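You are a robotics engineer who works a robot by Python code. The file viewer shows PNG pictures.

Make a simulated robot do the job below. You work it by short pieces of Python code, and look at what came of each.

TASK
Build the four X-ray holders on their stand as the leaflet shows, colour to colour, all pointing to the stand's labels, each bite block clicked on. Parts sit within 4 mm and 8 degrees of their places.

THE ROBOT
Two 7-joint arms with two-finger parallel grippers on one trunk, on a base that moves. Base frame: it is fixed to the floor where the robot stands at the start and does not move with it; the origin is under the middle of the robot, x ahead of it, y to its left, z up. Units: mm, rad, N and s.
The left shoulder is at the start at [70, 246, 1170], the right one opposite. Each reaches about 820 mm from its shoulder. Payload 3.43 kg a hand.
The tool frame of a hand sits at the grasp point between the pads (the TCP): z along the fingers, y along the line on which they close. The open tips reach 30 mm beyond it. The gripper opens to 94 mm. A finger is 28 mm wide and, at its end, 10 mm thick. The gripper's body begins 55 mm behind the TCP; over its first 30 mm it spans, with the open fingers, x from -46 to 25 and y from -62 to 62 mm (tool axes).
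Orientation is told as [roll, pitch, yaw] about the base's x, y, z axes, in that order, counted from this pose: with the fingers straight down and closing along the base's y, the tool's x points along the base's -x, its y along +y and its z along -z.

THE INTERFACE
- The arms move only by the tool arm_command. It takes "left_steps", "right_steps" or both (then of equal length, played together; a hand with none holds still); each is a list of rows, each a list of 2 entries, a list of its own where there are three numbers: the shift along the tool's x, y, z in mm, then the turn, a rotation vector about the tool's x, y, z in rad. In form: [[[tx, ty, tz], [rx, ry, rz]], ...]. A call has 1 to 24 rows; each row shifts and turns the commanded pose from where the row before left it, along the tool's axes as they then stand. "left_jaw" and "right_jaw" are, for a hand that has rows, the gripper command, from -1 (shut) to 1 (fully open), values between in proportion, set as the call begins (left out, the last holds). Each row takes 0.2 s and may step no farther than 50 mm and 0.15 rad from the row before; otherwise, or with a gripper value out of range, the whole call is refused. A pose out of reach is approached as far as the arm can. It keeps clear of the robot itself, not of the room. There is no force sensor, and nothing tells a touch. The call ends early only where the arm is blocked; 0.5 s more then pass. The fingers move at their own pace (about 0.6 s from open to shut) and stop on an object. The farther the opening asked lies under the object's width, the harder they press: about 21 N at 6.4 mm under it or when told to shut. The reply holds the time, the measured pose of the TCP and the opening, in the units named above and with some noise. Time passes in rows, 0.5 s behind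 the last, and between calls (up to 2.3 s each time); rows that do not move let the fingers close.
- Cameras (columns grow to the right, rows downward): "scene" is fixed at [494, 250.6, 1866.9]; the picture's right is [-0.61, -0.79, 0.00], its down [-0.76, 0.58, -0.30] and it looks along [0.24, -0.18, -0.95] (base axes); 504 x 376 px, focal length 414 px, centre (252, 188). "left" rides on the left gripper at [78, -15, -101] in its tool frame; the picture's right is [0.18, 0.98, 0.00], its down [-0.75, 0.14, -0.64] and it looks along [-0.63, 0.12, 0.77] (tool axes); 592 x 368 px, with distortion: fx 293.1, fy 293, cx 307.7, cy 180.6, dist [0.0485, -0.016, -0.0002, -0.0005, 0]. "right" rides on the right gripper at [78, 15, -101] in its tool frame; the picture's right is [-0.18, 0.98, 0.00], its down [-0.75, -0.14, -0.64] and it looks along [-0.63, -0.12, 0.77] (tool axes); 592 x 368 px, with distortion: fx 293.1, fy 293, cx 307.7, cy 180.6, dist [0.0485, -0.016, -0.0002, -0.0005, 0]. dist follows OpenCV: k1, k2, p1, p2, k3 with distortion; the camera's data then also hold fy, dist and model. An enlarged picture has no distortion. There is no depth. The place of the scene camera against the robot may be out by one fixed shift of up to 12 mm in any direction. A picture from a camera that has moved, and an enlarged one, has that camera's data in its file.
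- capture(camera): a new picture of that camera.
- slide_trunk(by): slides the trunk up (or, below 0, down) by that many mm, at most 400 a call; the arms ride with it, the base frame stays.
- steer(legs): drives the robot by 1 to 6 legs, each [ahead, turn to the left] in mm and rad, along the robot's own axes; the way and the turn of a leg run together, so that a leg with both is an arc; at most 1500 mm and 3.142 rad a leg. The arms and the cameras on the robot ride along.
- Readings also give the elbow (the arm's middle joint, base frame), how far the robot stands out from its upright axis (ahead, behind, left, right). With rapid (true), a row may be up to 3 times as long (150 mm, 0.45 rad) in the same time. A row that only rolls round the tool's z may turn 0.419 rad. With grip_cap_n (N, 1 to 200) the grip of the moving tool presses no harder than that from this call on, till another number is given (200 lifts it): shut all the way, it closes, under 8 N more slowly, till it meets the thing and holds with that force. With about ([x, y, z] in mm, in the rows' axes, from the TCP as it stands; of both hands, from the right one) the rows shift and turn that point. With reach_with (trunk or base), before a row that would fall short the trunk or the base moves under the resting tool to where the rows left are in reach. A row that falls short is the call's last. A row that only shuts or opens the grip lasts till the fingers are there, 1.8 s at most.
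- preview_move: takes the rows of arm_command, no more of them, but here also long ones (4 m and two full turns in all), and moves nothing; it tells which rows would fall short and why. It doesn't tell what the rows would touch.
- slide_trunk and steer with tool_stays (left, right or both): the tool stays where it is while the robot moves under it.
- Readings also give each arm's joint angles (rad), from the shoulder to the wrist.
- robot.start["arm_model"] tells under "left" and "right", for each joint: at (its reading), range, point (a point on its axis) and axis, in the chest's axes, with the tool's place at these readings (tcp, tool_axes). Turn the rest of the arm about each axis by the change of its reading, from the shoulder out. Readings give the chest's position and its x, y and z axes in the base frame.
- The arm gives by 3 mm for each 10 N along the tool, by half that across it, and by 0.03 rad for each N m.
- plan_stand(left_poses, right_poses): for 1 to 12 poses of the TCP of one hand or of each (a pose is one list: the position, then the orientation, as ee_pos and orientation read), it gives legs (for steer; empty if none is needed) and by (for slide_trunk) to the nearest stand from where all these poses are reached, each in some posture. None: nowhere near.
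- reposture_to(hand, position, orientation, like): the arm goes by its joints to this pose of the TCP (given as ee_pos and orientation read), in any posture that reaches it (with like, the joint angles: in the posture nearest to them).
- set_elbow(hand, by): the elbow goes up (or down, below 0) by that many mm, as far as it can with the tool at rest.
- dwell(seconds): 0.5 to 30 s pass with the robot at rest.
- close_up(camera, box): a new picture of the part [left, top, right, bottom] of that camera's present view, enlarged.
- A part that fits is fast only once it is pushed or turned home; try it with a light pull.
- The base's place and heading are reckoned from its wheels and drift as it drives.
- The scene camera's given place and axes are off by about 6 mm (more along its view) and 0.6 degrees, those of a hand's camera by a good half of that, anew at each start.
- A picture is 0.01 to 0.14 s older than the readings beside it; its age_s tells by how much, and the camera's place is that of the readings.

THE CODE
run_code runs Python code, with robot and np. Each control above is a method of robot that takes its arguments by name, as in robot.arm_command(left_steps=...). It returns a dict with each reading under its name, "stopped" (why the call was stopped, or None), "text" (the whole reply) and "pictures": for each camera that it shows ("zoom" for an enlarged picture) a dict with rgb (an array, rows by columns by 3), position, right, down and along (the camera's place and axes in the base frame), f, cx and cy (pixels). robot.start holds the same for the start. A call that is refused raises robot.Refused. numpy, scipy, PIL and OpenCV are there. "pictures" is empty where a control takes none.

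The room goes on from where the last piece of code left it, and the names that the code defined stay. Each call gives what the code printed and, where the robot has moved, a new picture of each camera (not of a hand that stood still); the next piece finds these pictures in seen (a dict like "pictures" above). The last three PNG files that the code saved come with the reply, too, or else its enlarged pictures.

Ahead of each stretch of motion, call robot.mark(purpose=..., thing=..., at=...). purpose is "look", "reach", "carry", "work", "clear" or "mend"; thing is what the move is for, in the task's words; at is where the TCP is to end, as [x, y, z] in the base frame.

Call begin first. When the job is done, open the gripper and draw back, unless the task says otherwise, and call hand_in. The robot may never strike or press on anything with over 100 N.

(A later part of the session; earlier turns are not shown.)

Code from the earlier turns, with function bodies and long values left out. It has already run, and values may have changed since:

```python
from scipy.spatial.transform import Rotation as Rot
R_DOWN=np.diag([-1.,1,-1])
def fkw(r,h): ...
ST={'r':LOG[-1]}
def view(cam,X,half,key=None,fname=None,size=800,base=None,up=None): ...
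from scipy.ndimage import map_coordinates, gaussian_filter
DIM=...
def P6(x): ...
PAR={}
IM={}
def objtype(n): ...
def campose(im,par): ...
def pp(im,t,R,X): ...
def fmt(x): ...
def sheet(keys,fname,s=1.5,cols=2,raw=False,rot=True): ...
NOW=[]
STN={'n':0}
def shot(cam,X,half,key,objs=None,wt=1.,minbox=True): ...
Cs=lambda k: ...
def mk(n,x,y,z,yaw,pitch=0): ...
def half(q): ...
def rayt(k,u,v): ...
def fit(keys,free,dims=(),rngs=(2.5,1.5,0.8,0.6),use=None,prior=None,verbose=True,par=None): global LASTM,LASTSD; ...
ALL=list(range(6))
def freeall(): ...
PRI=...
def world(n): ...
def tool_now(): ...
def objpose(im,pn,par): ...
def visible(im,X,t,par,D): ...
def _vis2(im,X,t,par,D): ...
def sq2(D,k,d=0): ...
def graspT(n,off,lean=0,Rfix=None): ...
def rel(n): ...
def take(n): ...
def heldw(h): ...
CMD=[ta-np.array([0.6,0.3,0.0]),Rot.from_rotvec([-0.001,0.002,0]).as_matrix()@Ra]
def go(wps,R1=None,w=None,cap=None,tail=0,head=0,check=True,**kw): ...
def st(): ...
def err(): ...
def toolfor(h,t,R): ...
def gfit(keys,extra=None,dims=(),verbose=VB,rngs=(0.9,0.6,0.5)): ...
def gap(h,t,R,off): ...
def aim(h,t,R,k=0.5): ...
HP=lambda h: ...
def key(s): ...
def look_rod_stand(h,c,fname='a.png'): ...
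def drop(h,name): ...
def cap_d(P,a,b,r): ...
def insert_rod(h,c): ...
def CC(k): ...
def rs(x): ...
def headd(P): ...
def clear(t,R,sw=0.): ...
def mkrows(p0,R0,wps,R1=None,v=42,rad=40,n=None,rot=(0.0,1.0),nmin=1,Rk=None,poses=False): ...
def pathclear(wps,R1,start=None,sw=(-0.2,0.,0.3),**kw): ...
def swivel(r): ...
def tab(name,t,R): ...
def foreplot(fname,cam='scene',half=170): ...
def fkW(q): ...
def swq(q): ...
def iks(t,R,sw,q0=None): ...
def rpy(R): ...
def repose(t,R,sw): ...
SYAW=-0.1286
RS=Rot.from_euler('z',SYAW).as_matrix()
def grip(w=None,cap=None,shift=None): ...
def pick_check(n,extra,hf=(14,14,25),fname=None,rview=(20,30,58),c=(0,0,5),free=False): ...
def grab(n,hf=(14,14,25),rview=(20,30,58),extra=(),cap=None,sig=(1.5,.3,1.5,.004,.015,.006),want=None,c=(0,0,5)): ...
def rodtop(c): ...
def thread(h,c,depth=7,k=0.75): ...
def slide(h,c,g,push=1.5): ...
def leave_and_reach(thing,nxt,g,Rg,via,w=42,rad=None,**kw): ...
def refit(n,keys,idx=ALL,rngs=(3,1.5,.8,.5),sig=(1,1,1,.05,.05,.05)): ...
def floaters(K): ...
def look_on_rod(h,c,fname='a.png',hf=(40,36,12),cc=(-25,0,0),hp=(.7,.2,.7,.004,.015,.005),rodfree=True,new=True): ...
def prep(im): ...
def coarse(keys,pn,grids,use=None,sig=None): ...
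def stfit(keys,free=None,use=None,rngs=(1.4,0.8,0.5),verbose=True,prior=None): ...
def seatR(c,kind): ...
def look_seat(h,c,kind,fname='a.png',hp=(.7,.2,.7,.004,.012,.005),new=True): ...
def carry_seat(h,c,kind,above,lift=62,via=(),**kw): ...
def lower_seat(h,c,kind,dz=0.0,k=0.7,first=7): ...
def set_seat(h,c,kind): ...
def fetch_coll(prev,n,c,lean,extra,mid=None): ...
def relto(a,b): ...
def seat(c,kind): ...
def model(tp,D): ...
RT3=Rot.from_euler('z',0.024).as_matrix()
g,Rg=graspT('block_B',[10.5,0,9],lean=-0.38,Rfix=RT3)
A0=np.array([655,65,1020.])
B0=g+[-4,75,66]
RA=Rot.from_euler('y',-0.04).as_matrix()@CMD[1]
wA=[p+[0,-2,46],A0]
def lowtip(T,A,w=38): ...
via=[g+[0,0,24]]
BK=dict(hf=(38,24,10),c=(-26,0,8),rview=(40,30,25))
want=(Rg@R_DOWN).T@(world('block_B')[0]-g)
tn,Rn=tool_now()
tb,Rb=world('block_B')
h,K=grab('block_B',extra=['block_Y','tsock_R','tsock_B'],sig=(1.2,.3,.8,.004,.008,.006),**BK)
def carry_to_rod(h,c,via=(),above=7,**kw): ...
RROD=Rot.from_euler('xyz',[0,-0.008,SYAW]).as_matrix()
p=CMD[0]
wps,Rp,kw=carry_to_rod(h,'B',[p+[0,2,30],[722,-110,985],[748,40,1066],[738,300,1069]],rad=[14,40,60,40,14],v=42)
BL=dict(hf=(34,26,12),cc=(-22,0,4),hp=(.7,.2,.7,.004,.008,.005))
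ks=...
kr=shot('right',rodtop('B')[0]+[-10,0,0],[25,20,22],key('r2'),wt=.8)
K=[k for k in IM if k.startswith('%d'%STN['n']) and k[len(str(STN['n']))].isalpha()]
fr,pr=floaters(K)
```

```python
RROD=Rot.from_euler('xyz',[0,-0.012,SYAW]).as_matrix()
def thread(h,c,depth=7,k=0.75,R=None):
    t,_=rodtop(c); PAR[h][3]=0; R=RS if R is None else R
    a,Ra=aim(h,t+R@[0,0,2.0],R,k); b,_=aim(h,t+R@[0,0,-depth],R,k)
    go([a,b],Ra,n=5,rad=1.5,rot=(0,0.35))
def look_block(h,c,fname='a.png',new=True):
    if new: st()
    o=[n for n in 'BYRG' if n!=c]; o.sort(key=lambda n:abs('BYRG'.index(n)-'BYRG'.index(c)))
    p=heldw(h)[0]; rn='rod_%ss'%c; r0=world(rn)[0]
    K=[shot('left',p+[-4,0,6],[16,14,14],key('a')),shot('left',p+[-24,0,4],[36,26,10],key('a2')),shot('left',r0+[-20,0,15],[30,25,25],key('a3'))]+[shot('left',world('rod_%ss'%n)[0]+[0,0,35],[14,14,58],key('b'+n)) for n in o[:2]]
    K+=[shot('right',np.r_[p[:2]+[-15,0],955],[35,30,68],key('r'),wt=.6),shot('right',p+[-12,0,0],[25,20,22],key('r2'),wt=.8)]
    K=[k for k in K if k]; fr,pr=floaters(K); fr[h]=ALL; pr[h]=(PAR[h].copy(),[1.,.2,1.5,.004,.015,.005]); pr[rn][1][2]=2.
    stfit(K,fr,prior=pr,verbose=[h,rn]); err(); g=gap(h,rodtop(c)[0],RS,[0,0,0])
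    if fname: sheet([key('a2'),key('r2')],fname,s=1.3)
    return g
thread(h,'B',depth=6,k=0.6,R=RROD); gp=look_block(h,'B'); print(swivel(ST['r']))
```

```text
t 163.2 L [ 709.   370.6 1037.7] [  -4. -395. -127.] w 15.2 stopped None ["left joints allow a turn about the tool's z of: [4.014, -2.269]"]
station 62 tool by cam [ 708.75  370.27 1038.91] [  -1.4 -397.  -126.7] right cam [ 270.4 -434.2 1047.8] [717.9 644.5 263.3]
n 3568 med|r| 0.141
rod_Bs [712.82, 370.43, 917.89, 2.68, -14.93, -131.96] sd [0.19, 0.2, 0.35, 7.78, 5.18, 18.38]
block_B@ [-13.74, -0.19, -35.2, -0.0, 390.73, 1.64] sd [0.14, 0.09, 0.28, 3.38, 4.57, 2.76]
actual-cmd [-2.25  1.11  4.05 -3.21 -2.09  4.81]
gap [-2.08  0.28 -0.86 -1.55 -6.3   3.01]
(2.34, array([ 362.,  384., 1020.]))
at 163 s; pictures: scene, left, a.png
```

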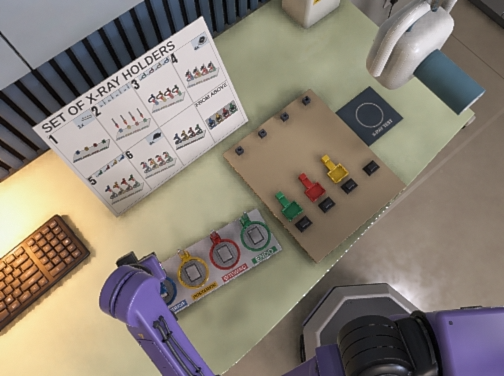

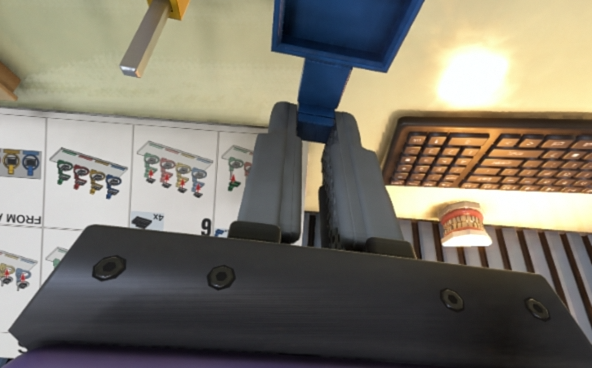

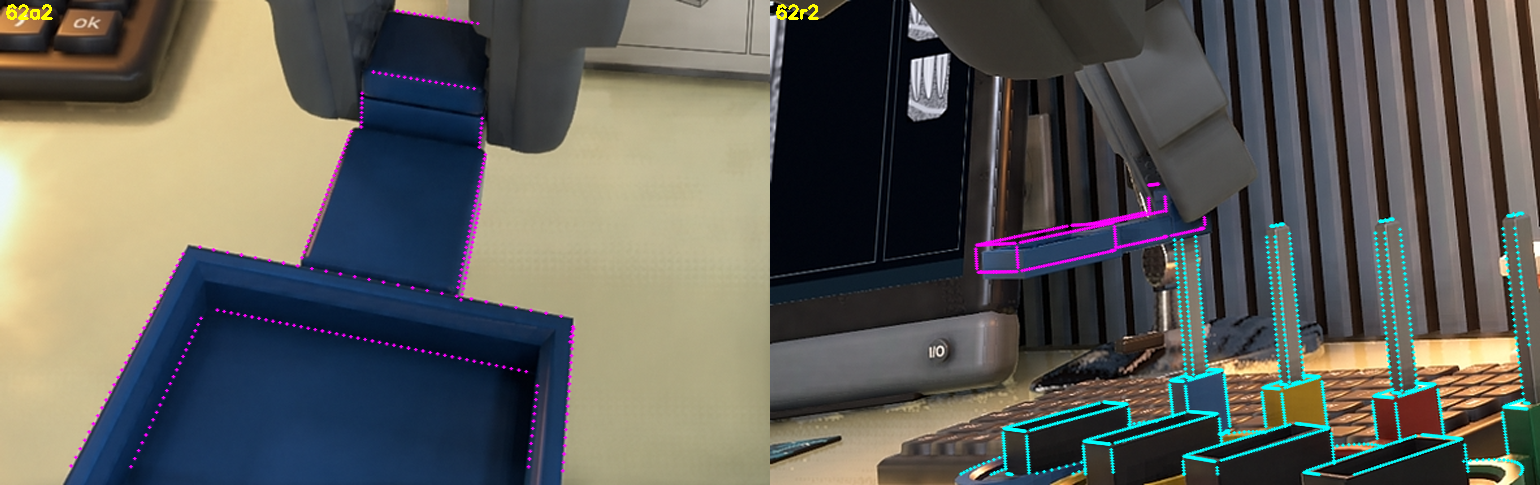

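```python
sn='st_L%d'%STN['n']; print(PAR[sn],fkw(ST['r'],'left'))
K=[k for k in IM if k.startswith('%d'%STN['n']) and k[len(str(STN['n']))].isalpha()]
PAR[h]=np.array([-13.5,-0.12,-35.41,0,0.3835,0.0013])
print(coarse([key('r2')],sn,{0:np.arange(-2,2.1,.5),2:np.arange(-2.5,1.1,.5)},use=[h]))
PRI[sn]=(np.zeros(6),[1,1,1.,.0015,.0015,.0015])
fr,pr=floaters(K); fr[h]=ALL; pr[h]=(PAR[h].copy(),[.5,.2,.5,.004,.01,.005])
stfit(K,fr,prior=pr,verbose=[h,'rod_Bs',sn],rngs=(.8,.6,.5)); err(); gap(h,rodtop('B')[0],RS,[0,0,0])
view('right',rodtop('B')[0]+[-5,0,0],30,'tmp','b.png',size=700); sheet([key('bY'),key('r2')],'a.png',s=1.4)
```

```text
[-0.15  0.94  0.69  0.   -0.    0.  ] (array([ 708.9 ,  370.72, 1037.95]), array([-0.  , -0.39, -0.12]))
[ 2.  0. -2.  0.  0.  0.]
n 3646 med|r| 0.135
rod_Bs [712.8, 370.43, 917.52, 2.85, -14.13, -137.65] sd [0.19, 0.2, 0.24, 7.75, 5.04, 18.12]
block_B@ [-13.47, -0.1, -35.48, 2.14, 382.8, 1.44] sd [0.12, 0.09, 0.25, 2.79, 3.35, 2.62]
st_L62 [1.07, 0.2, -0.98, 0.24, -0.31, 0.29] sd [0.34, 0.45, 0.27, 1.33, 1.41, 1.42]
actual-cmd [-1.01  0.37  2.41 -3.38 -2.3   4.92]
gap [ -0.44  -0.21  -2.29   0.53 -14.46   2.96]
at 163 s; pictures: b.png, a.png
```

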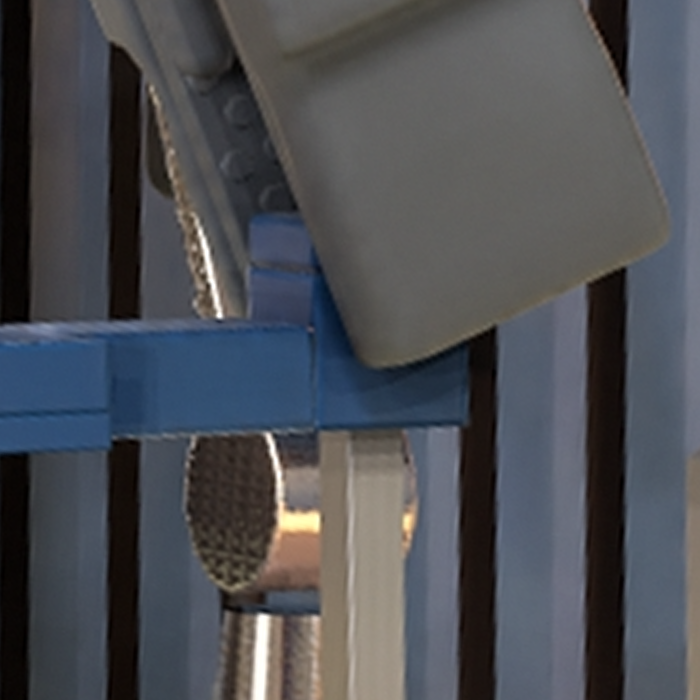

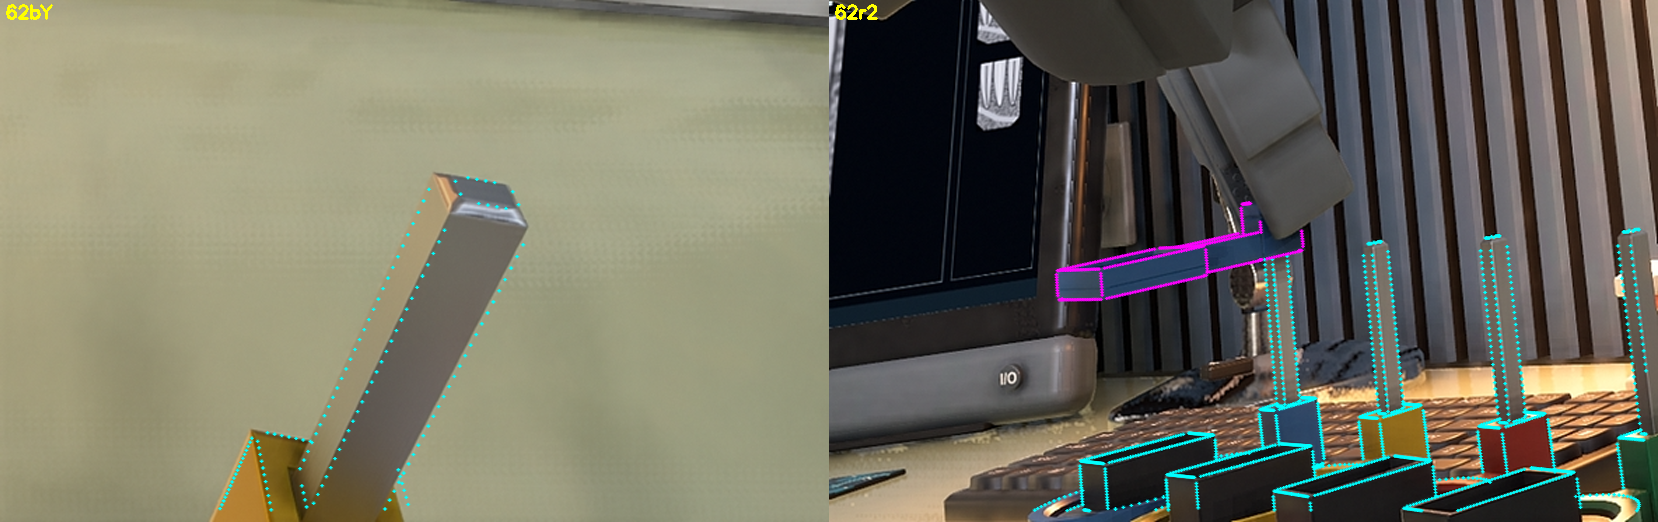

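```python
_lb=look_block
def look_block(h,c,fname='a.png',new=True):
    if new: st()
    o=[n for n in 'BYRG' if n!=c]; o.sort(key=lambda n:abs('BYRG'.index(n)-'BYRG'.index(c)))
    p=heldw(h)[0]; rn='rod_%ss'%c; r0=world(rn)[0]; sn='st_L%d'%STN['n']
    K=[shot('left',p+[-4,0,6],[16,14,14],key('a')),shot('left',p+[-24,0,4],[36,26,10],key('a2')),shot('left',r0+[-20,0,15],[30,25,25],key('a3'))]+[shot('left',world('rod_%ss'%n)[0]+[0,0,35],[14,14,58],key('b'+n)) for n in o[:2]]
    K+=[shot('right',np.r_[p[:2]+[-15,0],955],[35,30,68],key('r'),wt=.6),shot('right',p+[-12,0,0],[25,20,22],key('r2'),wt=.8)]
    K=[k for k in K if k]
    stfit([key('r')],use=[o_ for o_ in NOW if o_!=h],verbose=False)
    PRI[sn]=(np.zeros(6),[1,1,1.,.0015,.0015,.0015])
    coarse([key('a'),key('a2')],h,{0:np.arange(-1.5,1.6,.5),2:np.arange(-1.5,3.1,.5)},use=[h]) if False else None
    coarse([k for k in K if k!=key('a') and k!=key('a2')],sn,{0:np.arange(-2.1,2.2,.7),1:np.arange(-2.1,2.2,.7),2:np.arange(-2.1,2.2,.7)})
    fr,pr=floaters(K); fr[h]=ALL; pr[h]=(PAR[h].copy(),[.7,.2,1.,.004,.012,.005]); pr[rn][1][2]=2.
    stfit(K,fr,prior=pr,verbose=[h,rn,sn],rngs=(1.2,.7,.5)); err(); g=gap(h,rodtop(c)[0],RS,[0,0,0])
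    if fname: sheet([key('a2'),key('r2')],fname,s=1.3)
    return g
robot.mark(purpose='work',thing='blue bite block',at=(CMD[0]+[0,0,-12]).tolist())
go([CMD[0]+[0.8,0,-12]],n=4); gp=look_block(h,'B')
```

```text
t 164.4 L [ 710.2  371.5 1026.5] [   6. -394. -137.] w 15.3 stopped None ["left joints allow a turn about the tool's z of: [4.014, -2.269]"]
station 63 tool by cam [ 711.56  370.81 1027.9 ] [   7.3 -397.6 -136. ] right cam [ 269.9 -434.3 1047.9] [717.6 644.6 263.9]
n 4046 med|r| 0.123
rod_Bs [712.84, 370.41, 917.73, 3.73, -8.4, -140.96] sd [0.19, 0.2, 0.38, 7.8, 5.62, 18.78]
block_B@ [-13.53, -0.08, -35.38, 2.5, 390.24, 0.95] sd [0.13, 0.09, 0.27, 2.75, 3.28, 2.62]
st_L63 [-0.43, -0.73, -0.42, -0.3, 0.07, -0.24] sd [0.3, 0.37, 0.27, 1.3, 1.4, 1.4]
actual-cmd [-0.53 -0.11  3.91  4.02 -3.58 -1.46]
gap [  0.27  -0.14 -12.93   8.6   -7.32  -3.93]
at 164 s; pictures: scene, left, a.png
```

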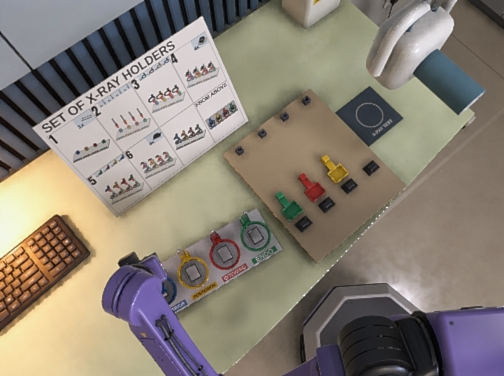

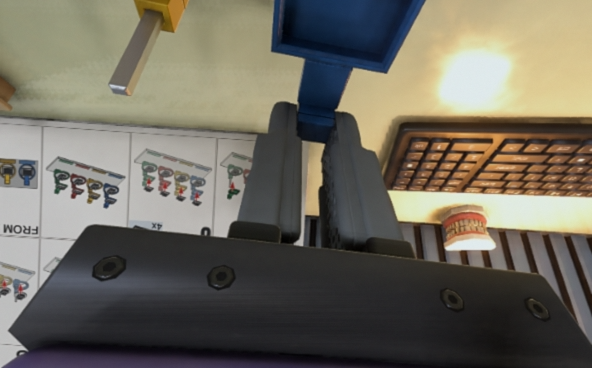

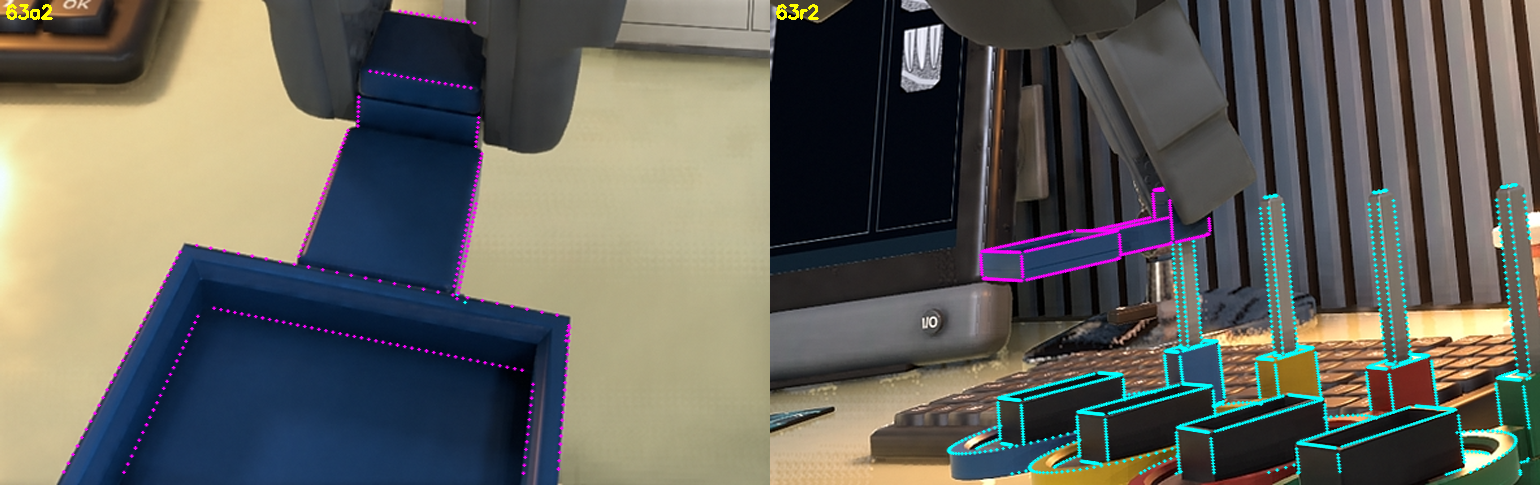

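```python
go([CMD[0]+[0.6,0,-5]],n=3); gp=look_block(h,'B')
```

```text
t 165.1 L [ 709.7  368.5 1027.1] [  11. -403. -140.] w 15.3 stopped None ["left joints allow a turn about the tool's z of: [4.014, -2.269]"]
station 64 tool by cam [ 711.22  369.84 1027.45] [  12.4 -404.5 -140.6] right cam [ 269.  -435.9 1048.9] [717.5 644.5 264.2]
n 4075 med|r| 0.126
rod_Bs [712.86, 370.41, 917.43, 5.11, 0.1, -141.23] sd [0.19, 0.2, 0.37, 7.79, 5.55, 18.54]
block_B@ [-13.64, -0.07, -35.15, 3.21, 401.01, -0.62] sd [0.12, 0.09, 0.27, 2.76, 3.35, 2.55]
st_L64 [0.16, -0.79, -0.11, -0.35, -0.03, -0.14] sd [0.3, 0.37, 0.27, 1.3, 1.4, 1.4]
actual-cmd [ -0.87  -1.14   8.77   7.62 -11.15  -3.99]
gap [  0.01  -0.8  -12.58  14.49  -3.56  -7.85]
at 165 s; pictures: scene, a.png
```

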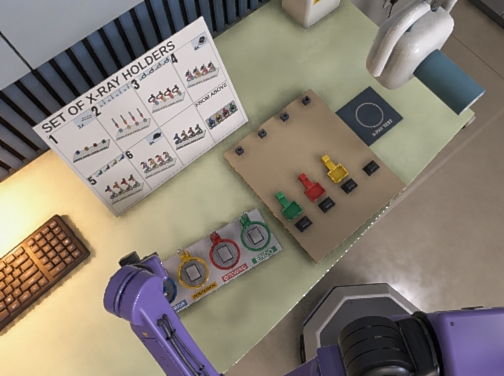

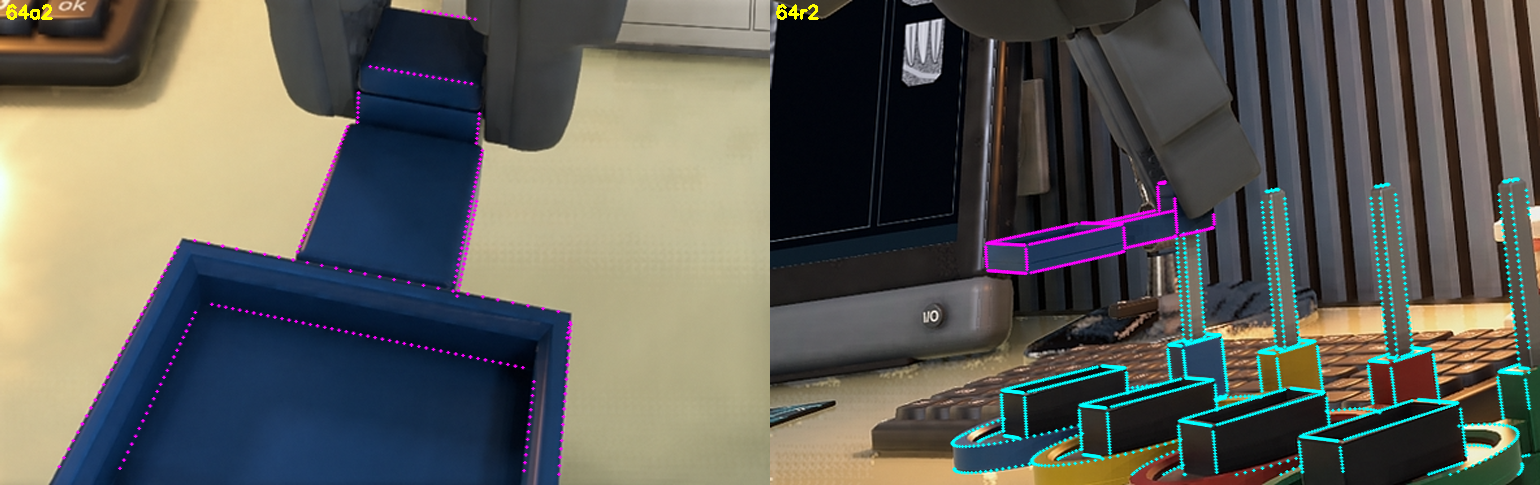

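```python
PRESS=CMD[0].copy()
go([CMD[0]+[-0.8,0,13.5]],n=3); gp=look_block(h,'B'); print(fmt(PAR['ring_Bs']),heldw(h)[0])
view('right',world('rod_Bs')[0]+[-10,0,35],65,'tmp','b.png',size=700);
```

```text
t 166.2 L [ 711.8  370.4 1030.9] [   5. -397. -137.] w 15.2 stopped None ["left joints allow a turn about the tool's z of: [4.014, -2.269]"]
station 65 tool by cam [ 712.42  370.15 1032.46] [   5.6 -395.6 -135.1] right cam [ 270.7 -434.6 1047.8] [717.6 645.2 262. ]
n 3696 med|r| 0.134
rod_Bs [712.84, 370.42, 917.39, 6.21, 7.33, -143.67] sd [0.19, 0.2, 0.37, 7.79, 5.4, 18.74]
block_B@ [-13.62, -0.04, -35.24, 5.12, 403.5, -1.32] sd [0.13, 0.09, 0.27, 2.79, 3.33, 2.59]
st_L65 [-0.15, -0.52, -1.65, -0.07, 0.16, -0.1] sd [0.31, 0.38, 0.27, 1.32, 1.4, 1.41]
actual-cmd [ 0.81 -0.53 -1.28  2.91 -1.34 -1.1 ]
gap [-0.07 -0.19 -9.19 10.69  8.03 -5.6 ]
[ 713.61  369.99  933.66  -10.98  -24.19 -165.13] [713.28 369.63 993.02]
at 166 s; pictures: scene, left, a.png, b.png
```

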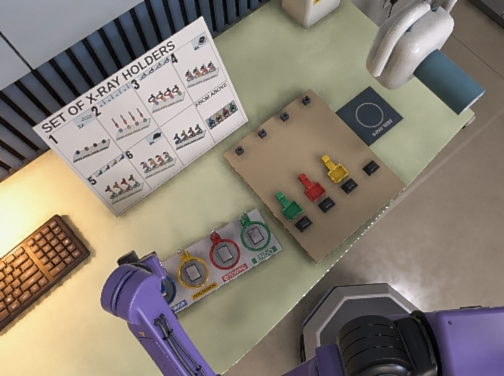

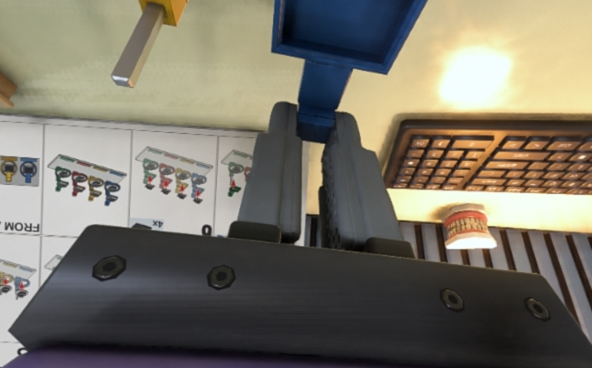

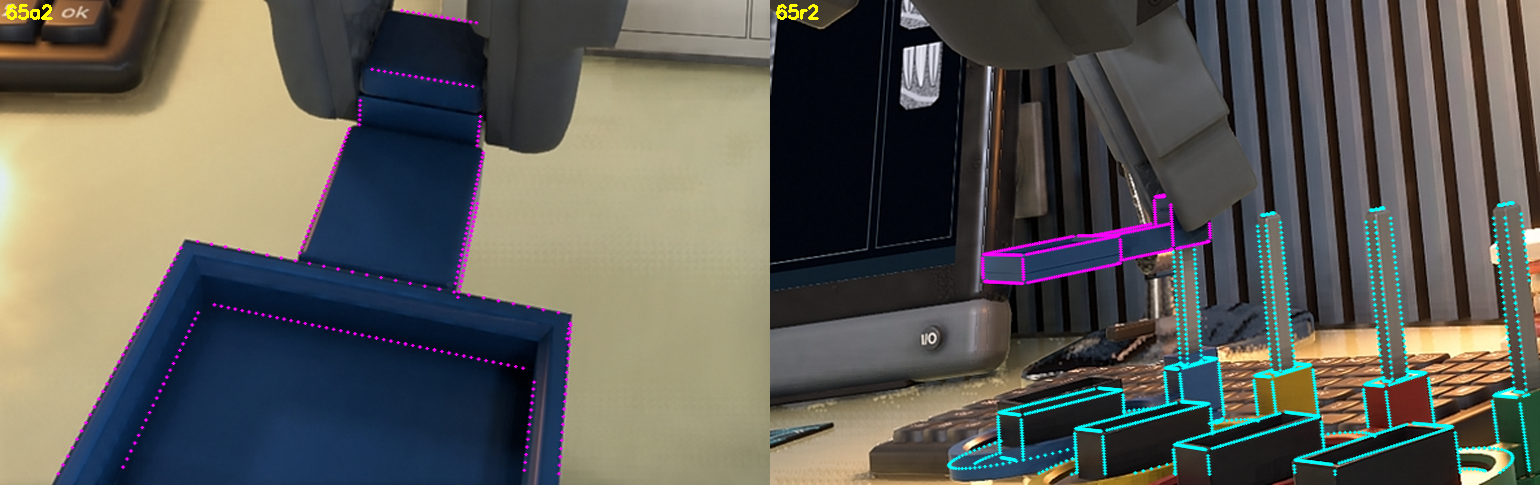

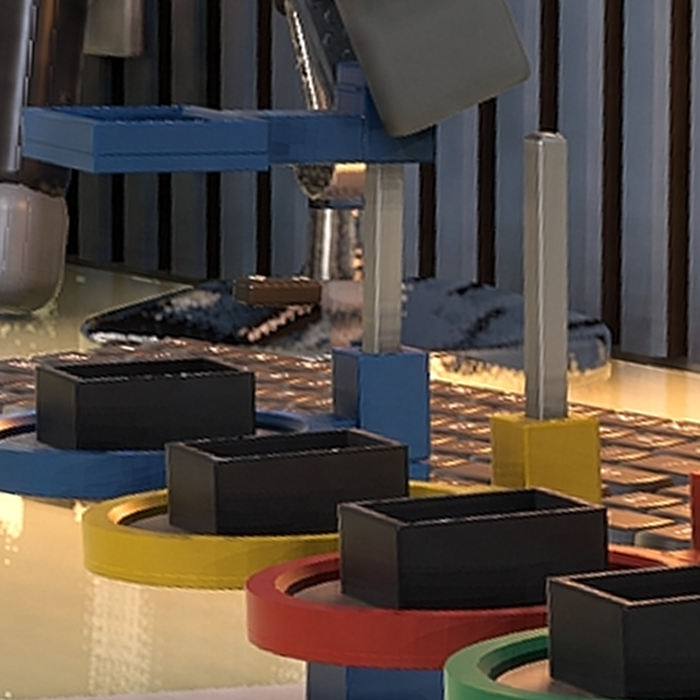

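```python
def lifted(c):
    out=[]
    for n in('ring_%ss'%c,'coll_%ss'%c):
        x0=PAR[n].copy(); PAR[n]=SAVE[n].copy(); d=coarse([key('r'),key('r2')],n,{2:np.arange(-1,6.1,.25)},use=[n]); out.append(d[2]); PAR[n]=SAVE[n].copy()
    print('ring, collimator lifted by',out); return out
SAVE={'ring_Bs':np.array([712.7,370.3,933.9,0.002,-0.033,-0.13]),'coll_Bs':np.array([667.1,376.2,935.1,0.002,-0.033,-0.131])}
lifted('B')
go([CMD[0]+[0,0,-9.5]],n=3); gp=look_block(h,'B'); lifted('B')
```

```text
ring, collimator lifted by [np.float64(4.5), np.float64(4.75)]
t 167.1 L [ 710.4  370.4 1026.8] [   9. -402. -138.] w 15.2 stopped None ["left joints allow a turn about the tool's z of: [4.014, -2.269]"]
station 66 tool by cam [ 710.85  370.37 1026.73] [   8.4 -402.2 -135.2] right cam [ 270.7 -435.6 1047.7] [716.9 645.1 264.2]
n 4087 med|r| 0.129
rod_Bs [712.79, 370.44, 917.55, 5.24, 2.03, -146.2] sd [0.19, 0.2, 0.38, 7.8, 5.6, 18.71]
block_B@ [-13.68, -0.04, -35.19, 5.18, 405.03, -0.79] sd [0.13, 0.09, 0.27, 2.78, 3.31, 2.59]
st_L66 [0.59, -0.86, 0.59, -0.61, -0.33, -0.13] sd [0.3, 0.37, 0.27, 1.31, 1.4, 1.41]
actual-cmd [ 0.01 -0.69  4.8   4.05 -8.68 -0.13]
gap [ -0.15  -0.48 -12.74  12.64   2.42  -4.12]
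ring, collimator lifted by [np.float64(1.0), np.float64(1.0)]
at 167 s; pictures: scene, left, a.png
```

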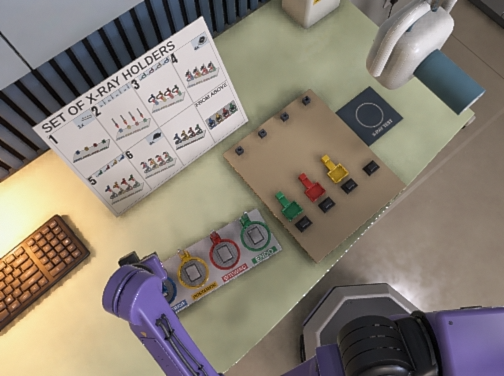

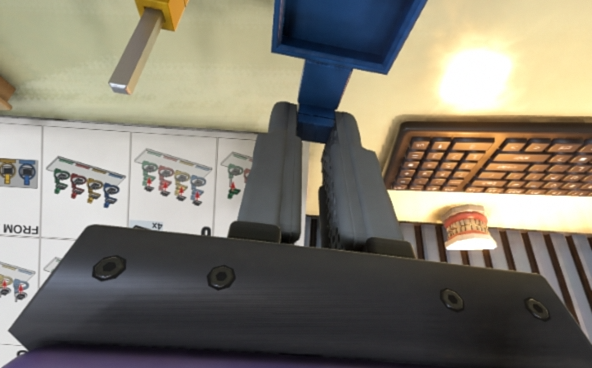

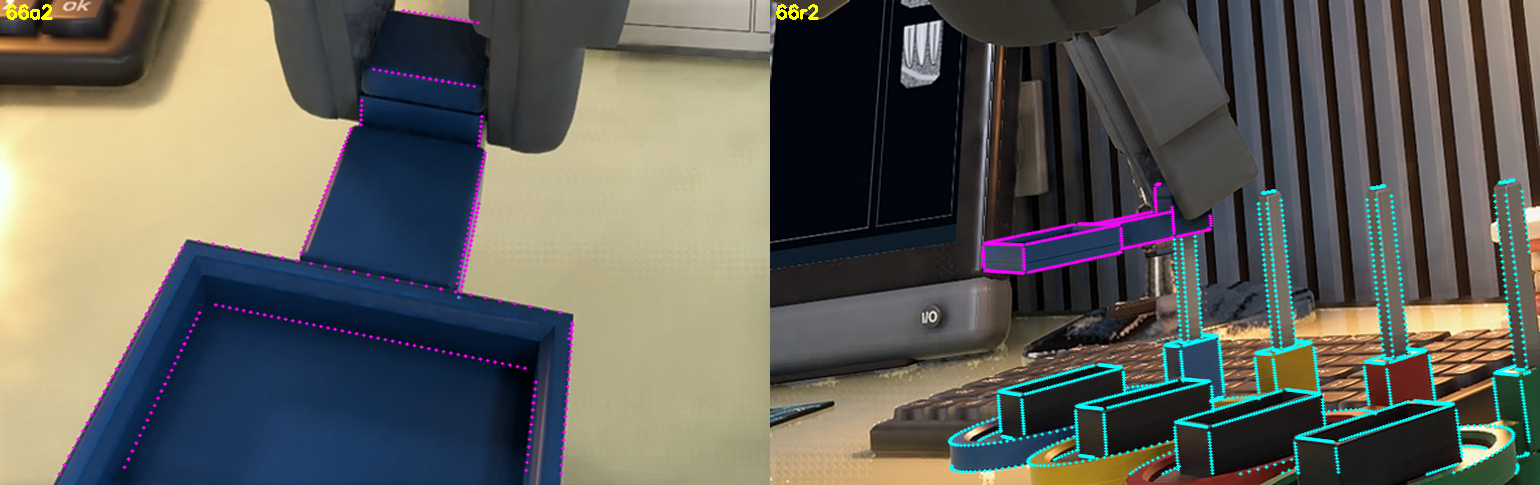

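```python
def seam(k,n):
    im=IM[k]; o,R=objpose(im,n,PAR); t,Rc=campose(im,PAR); zs=np.arange(10,19,0.1); out=[]
    for nm,pts in (('front',[(-DIM['bwx'],y) for y in np.linspace(-4,4,17)]),('left',[(x,DIM['bwy']) for x in np.linspace(-4,4,17)]),('right',[(x,-DIM['bwy']) for x in np.linspace(-4,4,17)])):
        X=np.array([[(x,y,z) for x,y in pts] for z in zs])@R.T+o
        if not visible(im,X[30,8:9],t,PAR,DIM)[0]: continue
        uv=pp(im,t,Rc,X)[0]-0.5; v=map_coordinates(im['pic']['rgb'].astype(float).sum(2),[uv[...,1],uv[...,0]],order=1).mean(1)
        d=v-gaussian_filter(v,8); out.append((nm,round(zs[10+d[10:65].argmin()],1)))
    print(k,n,out)
seam('58bh','block_G'); seam('58bg','block_G'); seam('59a','block_B'); seam('58br','block_G'); seam('58br','block_R'); seam('59r','block_B'); seam('59r','block_Y')
```

```text
58bh block_G [('front', np.float64(13.3)), ('left', np.float64(13.1))]
58bg block_G [('front', np.float64(13.2)), ('left', np.float64(13.0))]
59a block_B [('front', np.float64(13.6)), ('right', np.float64(11.7))]
58br block_G [('front', np.float64(13.4)), ('right', np.float64(13.3))]
58br block_R [('front', np.float64(13.3)), ('right', np.float64(13.1))]
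59r block_B [('front', np.float64(13.5)), ('right', np.float64(13.4))]
59r block_Y [('front', np.float64(13.5)), ('right', np.float64(13.4))]
at 167 s; pictures: none, as the robot has not moved
```

```python
p=CMD[0].copy(); qn=np.array(ST['r']['left_joint angles']); print(qn,swq(qn))
def jpath(qa,qb,n=9):
    for f in np.linspace(0,1,n):
        q=qa+f*(qb-qa); T,A,P=fkW(q); print(T.round(),rpy(A).round(2),'tip',round(lowtip(T,A)),'cam',(T+A@[85,-16,-102]).round(),'elbow',P[3].round(),'head',min(v for k,v in clear(T,A,swq(q)).items() if k!='reach'))
g,Rg=graspT('block_Y',[9.5,0,6],Rfix=RT3)
for A0,RA,B0 in [(p+[45,-8,50],CMD[1],g+[10,60,110]),(np.array([770,200,1085.]),Rot.from_euler('z',-0.1).as_matrix()@R_DOWN,g+[10,60,110])]:
    qa,e=iks(A0,RA,2.2,qn); qb,e2=iks(B0,Rg,0.5); print(qa,e,qb,e2); jpath(qa,qb)
```

```text
[ 2.5   2.4   1.35  1.99 -1.22 -2.29  0.8 ] 2.35772636889672
[ 2.35  2.16  1.41  1.83 -1.14 -2.19  0.84] 4.265450178331447e-13 [ 2.71  0.46  0.19  1.83 -0.27 -1.18  1.28] 4.39677783157676e-13
[ 756.  362. 1073.] [ 0.   -0.39 -0.13] tip 1039 cam [ 638.  362. 1134.] elbow [ 400.  403. 1072.] head 509
[ 790.  249. 1093.] [-0.09 -0.4  -0.27] tip 1058 cam [ 674.  274. 1155.] elbow [ 451.  396. 1106.] head 406
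[ 793.  146. 1105.] [-0.16 -0.36 -0.38] tip 1068 cam [ 685.  190. 1172.] elbow [ 493.  380. 1146.] head 310
[ 775.   61. 1106.] [-0.21 -0.28 -0.45] tip 1068 cam [ 678.  115. 1181.] elbow [ 525.  355. 1191.] head 226
[ 748.   -1. 1098.] [-0.23 -0.18 -0.47] tip 1060 cam [ 660.   52. 1184.] elbow [ 546.  324. 1237.] head 159
[ 721.  -42. 1083.] [-0.21 -0.07 -0.43] tip 1046 cam [ 640.    2. 1180.] elbow [ 555.  288. 1283.] head 111
[ 703.  -63. 1066.] [-0.15  0.01 -0.33] tip 1032 cam [ 624.  -36. 1170.] elbow [ 553.  248. 1326.] head 87
[ 697.  -70. 1052.] [-0.07  0.04 -0.18] tip 1019 cam [ 616.  -64. 1159.] elbow [ 539.  206. 1364.] head 79
[ 704.  -64. 1047.] [ 0.   -0.    0.02] tip 1017 cam [ 620.  -82. 1149.] elbow [ 515.  163. 1396.] head 84
[ 2.95  1.79  0.66  1.76 -0.5  -2.77  1.77] 21.311102578260986 [ 2.71  0.46  0.19  1.83 -0.27 -1.18  1.28] 4.39677783157676e-13
[ 762.  206. 1083.] [-0.01 -0.02 -0.1 ] tip 1053 cam [ 674.  200. 1184.] elbow [ 505.  367. 1120.] head 355
[ 752.  165. 1100.] [-0.02  0.03 -0.12] tip 1069 cam [ 668.  161. 1205.] elbow [ 515.  364. 1165.] head 314
[ 740.  125. 1110.] [-0.02  0.07 -0.13] tip 1078 cam [ 661.  121. 1218.] elbow [ 523.  354. 1209.] head 272
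[ 728.   85. 1112.] [-0.02  0.1  -0.13] tip 1080 cam [ 653.   81. 1222.] elbow [ 529.  336. 1252.] head 231
[ 717.   48. 1107.] [-0.02  0.12 -0.11] tip 1075 cam [ 644.   42. 1219.] elbow [ 532.  312. 1291.] head 194
[ 709.   14. 1097.] [-0.01  0.13 -0.08] tip 1066 cam [ 636.    5. 1209.] elbow [ 533.  281. 1325.] head 160
[ 703.  -16. 1083.] [-0.01  0.11 -0.04] tip 1051 cam [ 629.  -28. 1194.] elbow [ 530.  245. 1355.] head 130
[ 701.  -42. 1065.] [-0.    0.07 -0.01] tip 1034 cam [ 623.  -58. 1173.] elbow [ 524.  206. 1379.] head 104
[ 704.  -64. 1047.] [ 0.   -0.    0.02] tip 1017 cam [ 620.  -82. 1149.] elbow [ 515.  163. 1396.] head 84
at 167 s; pictures: none, as the robot has not moved
```

```python
drop(h,'block_Bs')
A0=p+[45,-8,50]; B0=g+[6,45,85]
qa,e=iks(A0,CMD[1],2.25,qn); qb,e2=iks(B0,Rg,0.5); jpath(qa,qb,5)
robot.mark(purpose='clear',thing='blue bite block',at=A0.tolist())
grip(38)
go([p+[10,-1,24],A0],rad=[14],v=30); print(swivel(ST['r']))
qa=np.array(ST['r']['left_joint angles']); assert min(lowtip(*fkW(qa+f*(qb-qa))[:2]) for f in np.linspace(0,.6,7))>1025
robot.mark(purpose='reach',thing='yellow bite block',at=g.tolist())
repose(B0,Rg,0.5)
go([g+[0,0,30],g],Rg,rad=[14],v=24)
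d,K=pick_check('block_Y',['block_R','tsock_B','tsock_G'],fname='a.png',**BK)
want=(Rg@R_DOWN).T@(world('block_Y')[0]-g); print('want',want)
def survey(cs,fname=None):
    K=[]
    for c in cs:
        r0=world('rod_%ss'%c)[0]
        K+=[shot('right',r0+[-25,0,35],[40,30,60],key('vr'+c),wt=.6),shot('scene',r0+[-30,0,40],[45,36,40],key('vs'+c),wt=.6)]
    K=[k for k in K if k]; fr,pr=floaters(K)
    for n in pr:
        if objtype(n)!='rod': pr[n]=(pr[n][0],[1.5,1.5,1.5,.03,.04,.04])
    fr['st_R%d'%STN['n']]=ALL; PAR.setdefault('st_R%d'%STN['n'],np.zeros(6)); pr['st_R%d'%STN['n']]=(PAR['st_R%d'%STN['n']].copy(),[.7,.7,.7,.002,.002,.002])
    fit(K,fr,prior=pr,rngs=(2.5,1.5,.8,.5),verbose=False)
    for c in cs:
        for n in('rod','ring','coll','block','sens'):
            n='%s_%ss'%(n,c)
            if n in NOW: print(n,fmt(relto(n,'ssock_'+c)).tolist())
    if fname: sheet(K[:4],fname,s=1.2)
    return K
survey('B','b.png');
```

```text
placed block_Bs [ 712.68  369.52  989.63   12.64    2.42 -132.72]
[ 756.  362. 1073.] [ 0.   -0.39 -0.13] tip 1039 cam [ 638.  362. 1134.] elbow [ 405.  398. 1063.] head 509
[ 795.  151. 1110.] [-0.14 -0.37 -0.37] tip 1074 cam [ 685.  192. 1176.] elbow [ 494.  379. 1145.] head 314
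[ 752.    0. 1098.] [-0.21 -0.19 -0.45] tip 1060 cam [ 662.   50. 1183.] elbow [ 546.  324. 1237.] head 160
[ 705.  -70. 1056.] [-0.15  0.01 -0.31] tip 1022 cam [ 624.  -45. 1160.] elbow [ 557.  243. 1323.] head 82
[ 700.  -79. 1022.] [ 0.   -0.    0.02] tip 992 cam [ 616.  -97. 1124.] elbow [ 527.  150. 1386.] head 78
t 168.0 L [ 711.6  370.1 1022.7] [   0. -397. -136.] w 38.5 stopped None ["left joints allow a turn about the tool's z of: [4.014, -2.269]"]
t 169.2 L [ 759.2  361.2 1073.4] [   0. -395. -134.] w 38.5 stopped None ["left joints allow a turn about the tool's z of: [4.014, -2.269]"]
(2.29, array([ 411.,  395., 1057.]))
t 172.4 [699.9, -78.9, 1022.1] [0.001, 0.002, 0.025] None (0.54, array([ 531.,  155., 1382.])) [2.621, 0.475, 0.251, 1.829, -0.354, -1.136, 1.344] [136.8, -27.3, 1169.4] []
t 174.1 L [ 693.  -122.7  936.5] [ 1. -1. 24.] w 38.5 stopped None ["left joints allow a turn about the tool's z of: [4.887, -2.443]"]
station 67 tool by cam [ 693.59 -123.36  936.55] [ 1.1  0.9 25.8] right cam [ 271.4 -435.4 1048.2] [718.1 644.3 263.1]
actual-cmd [ 0.    0.7  -0.03  1.03  0.52  2.64]
part in hand frame [ -9.5   -0.71 -35.98  -1.04  -0.5   -1.98]
want [ -9.5  -0.  -36. ]
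rod_Bs [0.0, -0.05, 1.99, 5.41, 0.9, -16.96]
ring_Bs [-0.11, 0.13, 18.46, 5.33, -36.75, 5.74]
coll_Bs [-46.55, -0.29, 19.5, -10.94, -7.77, -16.81]
block_Bs [-0.91, -0.75, 74.16, 9.57, -13.39, -0.84]
at 174 s; pictures: scene, left, a.png, b.png
```

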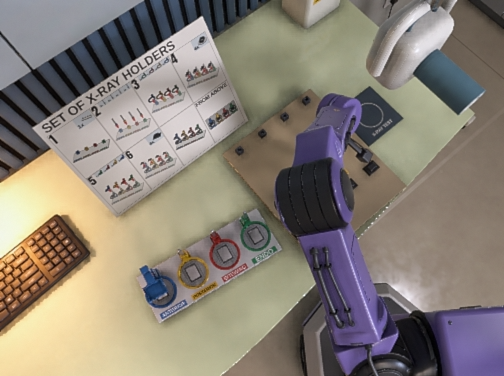

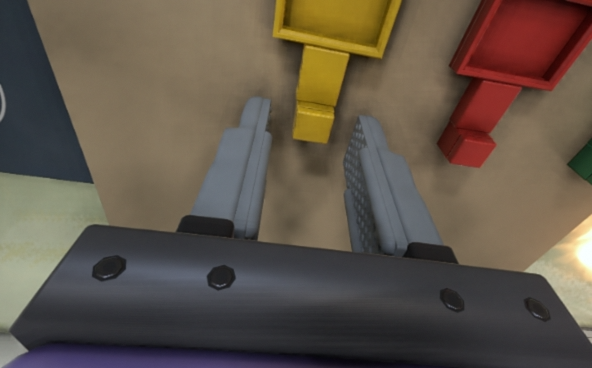

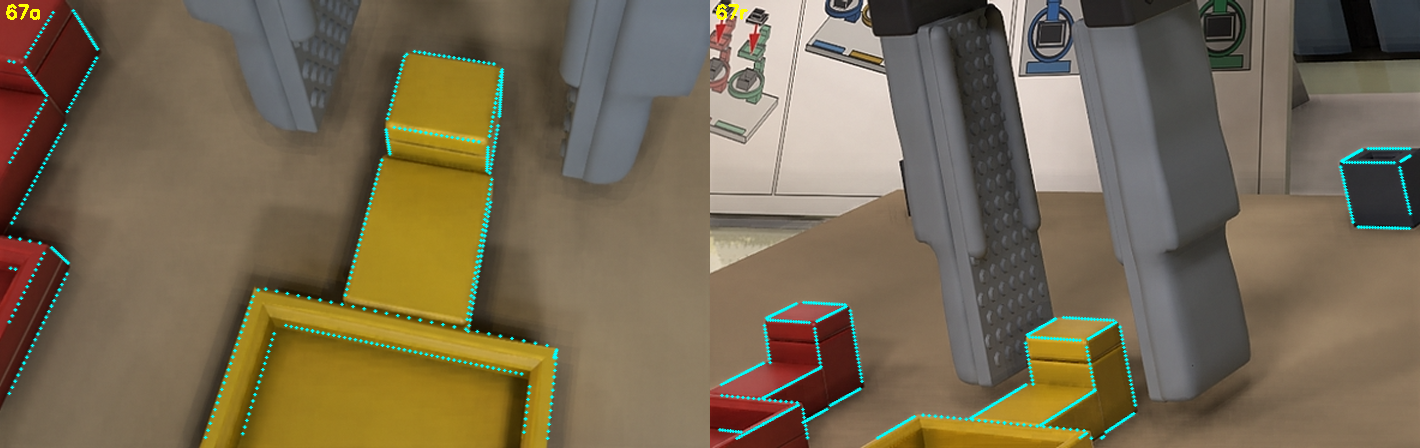

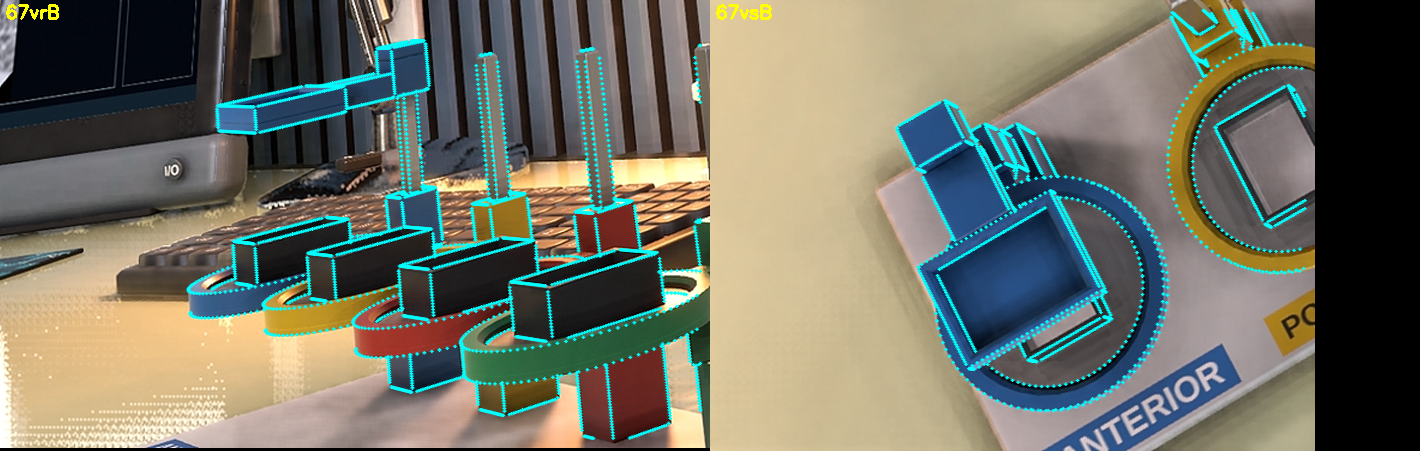

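```python
tY=rodtop('Y')[0]
robot.mark(purpose='carry',thing='yellow bite block',at=(tY+[10,0,30]).tolist())
h,K=grab('block_Y',extra=['block_R','tsock_B','tsock_G'],sig=(1.2,.3,.8,.004,.008,.006),**BK)
print(ST['r']['left_opening'] if 'left_opening' in ST['r'] else [k for k in ST['r']])
sheet([K[0],K[-1]],'a.png',s=1.3)
```

```text
t 174.6 L [ 693.4 -122.3  936.4] [ 1. -1. 24.] w 15.6 stopped None ["left joints allow a turn about the tool's z of: [4.887, -2.443]"]
station 68 tool by cam [ 694.   -123.05  936.45] [ 1.2  0.8 25.8] right cam [ 271.5 -435.2 1048.3] [718.1 644.5 262.8]
n 762 med|r| 0.119
block_Y@ [-8.9, -0.08, -35.72, -0.69, -1.87, 3.64] sd [0.13, 0.12, 0.3, 3.71, 5.58, 3.62]
actual-cmd [0.09 1.13 0.15 1.32 0.47 2.07]
['stopped', 'text', 'clock', 'left_ee_pos', 'left_orientation', 'left_width', 'left_joint angles', 'left_elbow', 'right_ee_pos', 'right_orientation', 'right_width', 'right_joint angles', 'right_elbow', "left joints allow a turn about the tool's z of", 'trunk travel left (down, up)', 'robot x, y, heading', 'stands out', 'chest position', 'chest axes', 'pictures']
at 175 s; pictures: scene, left, a.png
```

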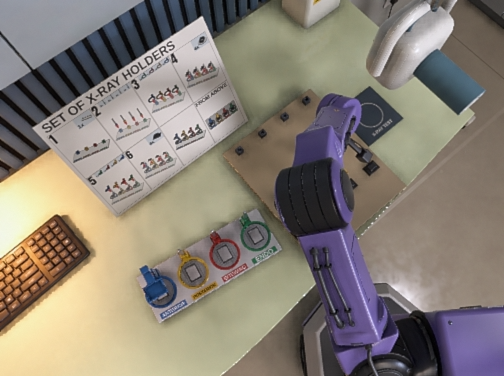

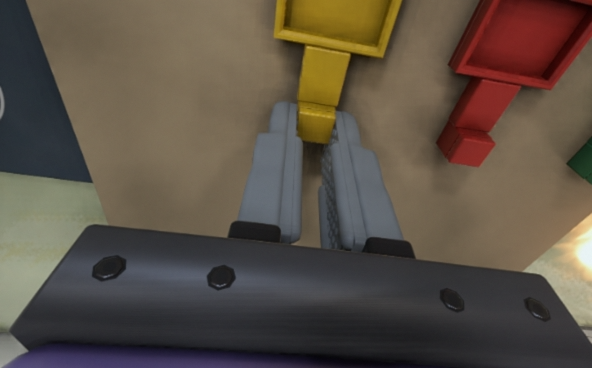

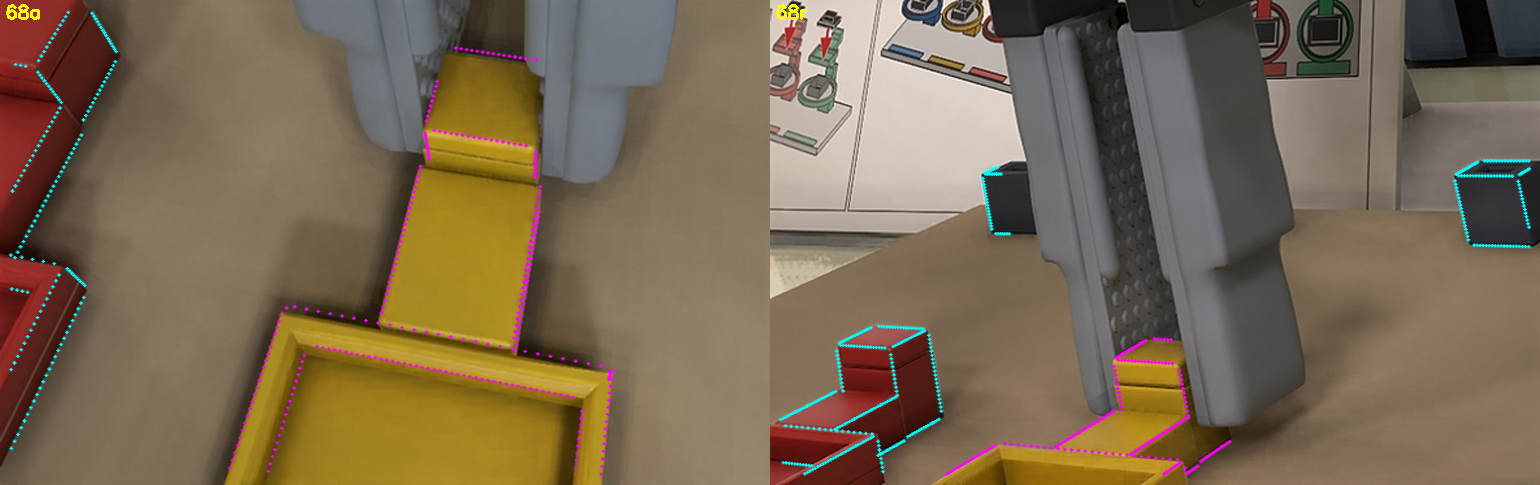

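```python
p=CMD[0].copy()
wps,Rp,kw=carry_to_rod(h,'Y',[p+[0,0,50],[735,40,1066]],rad=[20,60,22],v=42)
print(wps,kw)
rows=mkrows(CMD[0],CMD[1],wps,Rp,**kw)
print(len(rows)); print(robot.preview_move(left_steps=rows)['text'])
print(swivel(ST['r']))
```

```text
[array([ 694.31, -124.22,  986.65]), [735, 40, 1066], array([ 709.56,  289.45, 1065.22]), array([ 709.56,  289.45, 1045.22])] {'rad': [20, 60, 22], 'rot': (0.1, 0.85), 'v': 42}
16
every row is in reach
(0.46, array([ 561.,   93., 1345.]))
at 175 s; pictures: scene
```

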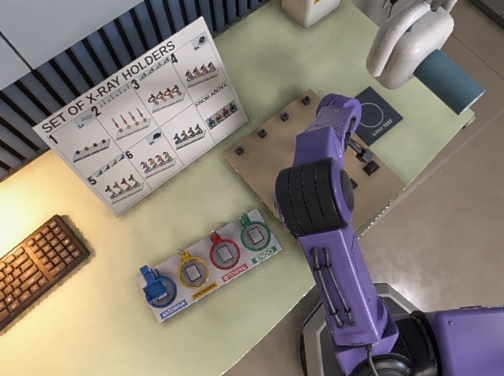

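```python
Ps,Rs=pathclear(wps,Rp,sw=(0.3,0.5),**kw)
go(wps,Rp,**kw)
gp=look_block(h,'Y')
print(swivel(ST['r']))
```

```text
16 rows {'body': 72, 'cam': 101, 'wrist': 41, 'fore': 42, 'reach': 449}
t 178.8 L [ 708.3  289.2 1046.3] [  -1.  -11. -132.] w 15.6 stopped None ["left joints allow a turn about the tool's z of: [2.793, -3.84]"]
station 69 tool by cam [ 708.01  289.97 1046.77] [  -0.6  -12.3 -131.7] right cam [ 271.6 -435.2 1048.3] [718.1 644.4 262.8]
n 5720 med|r| 0.127
rod_Ys [702.45, 290.21, 917.84, -1.86, -12.36, -132.82] sd [0.17, 0.1, 0.27, 6.16, 4.25, 12.71]
block_Y@ [-9.04, -0.03, -35.76, 1.31, -0.84, 5.91] sd [0.08, 0.08, 0.18, 2.57, 2.95, 2.7]
st_L69 [0.31, -1.09, -0.01, -0.58, -0.93, -0.14] sd [0.28, 0.26, 0.14, 0.98, 1.18, 0.55]
actual-cmd [-1.15 -0.64  1.62 -1.49 -2.98  0.36]
gap [ -1.42  -0.84   8.31   0.18 -14.12   2.64]
(-0.15, array([ 466.,  153., 1428.]))
at 179 s; pictures: scene, left, a.png
```

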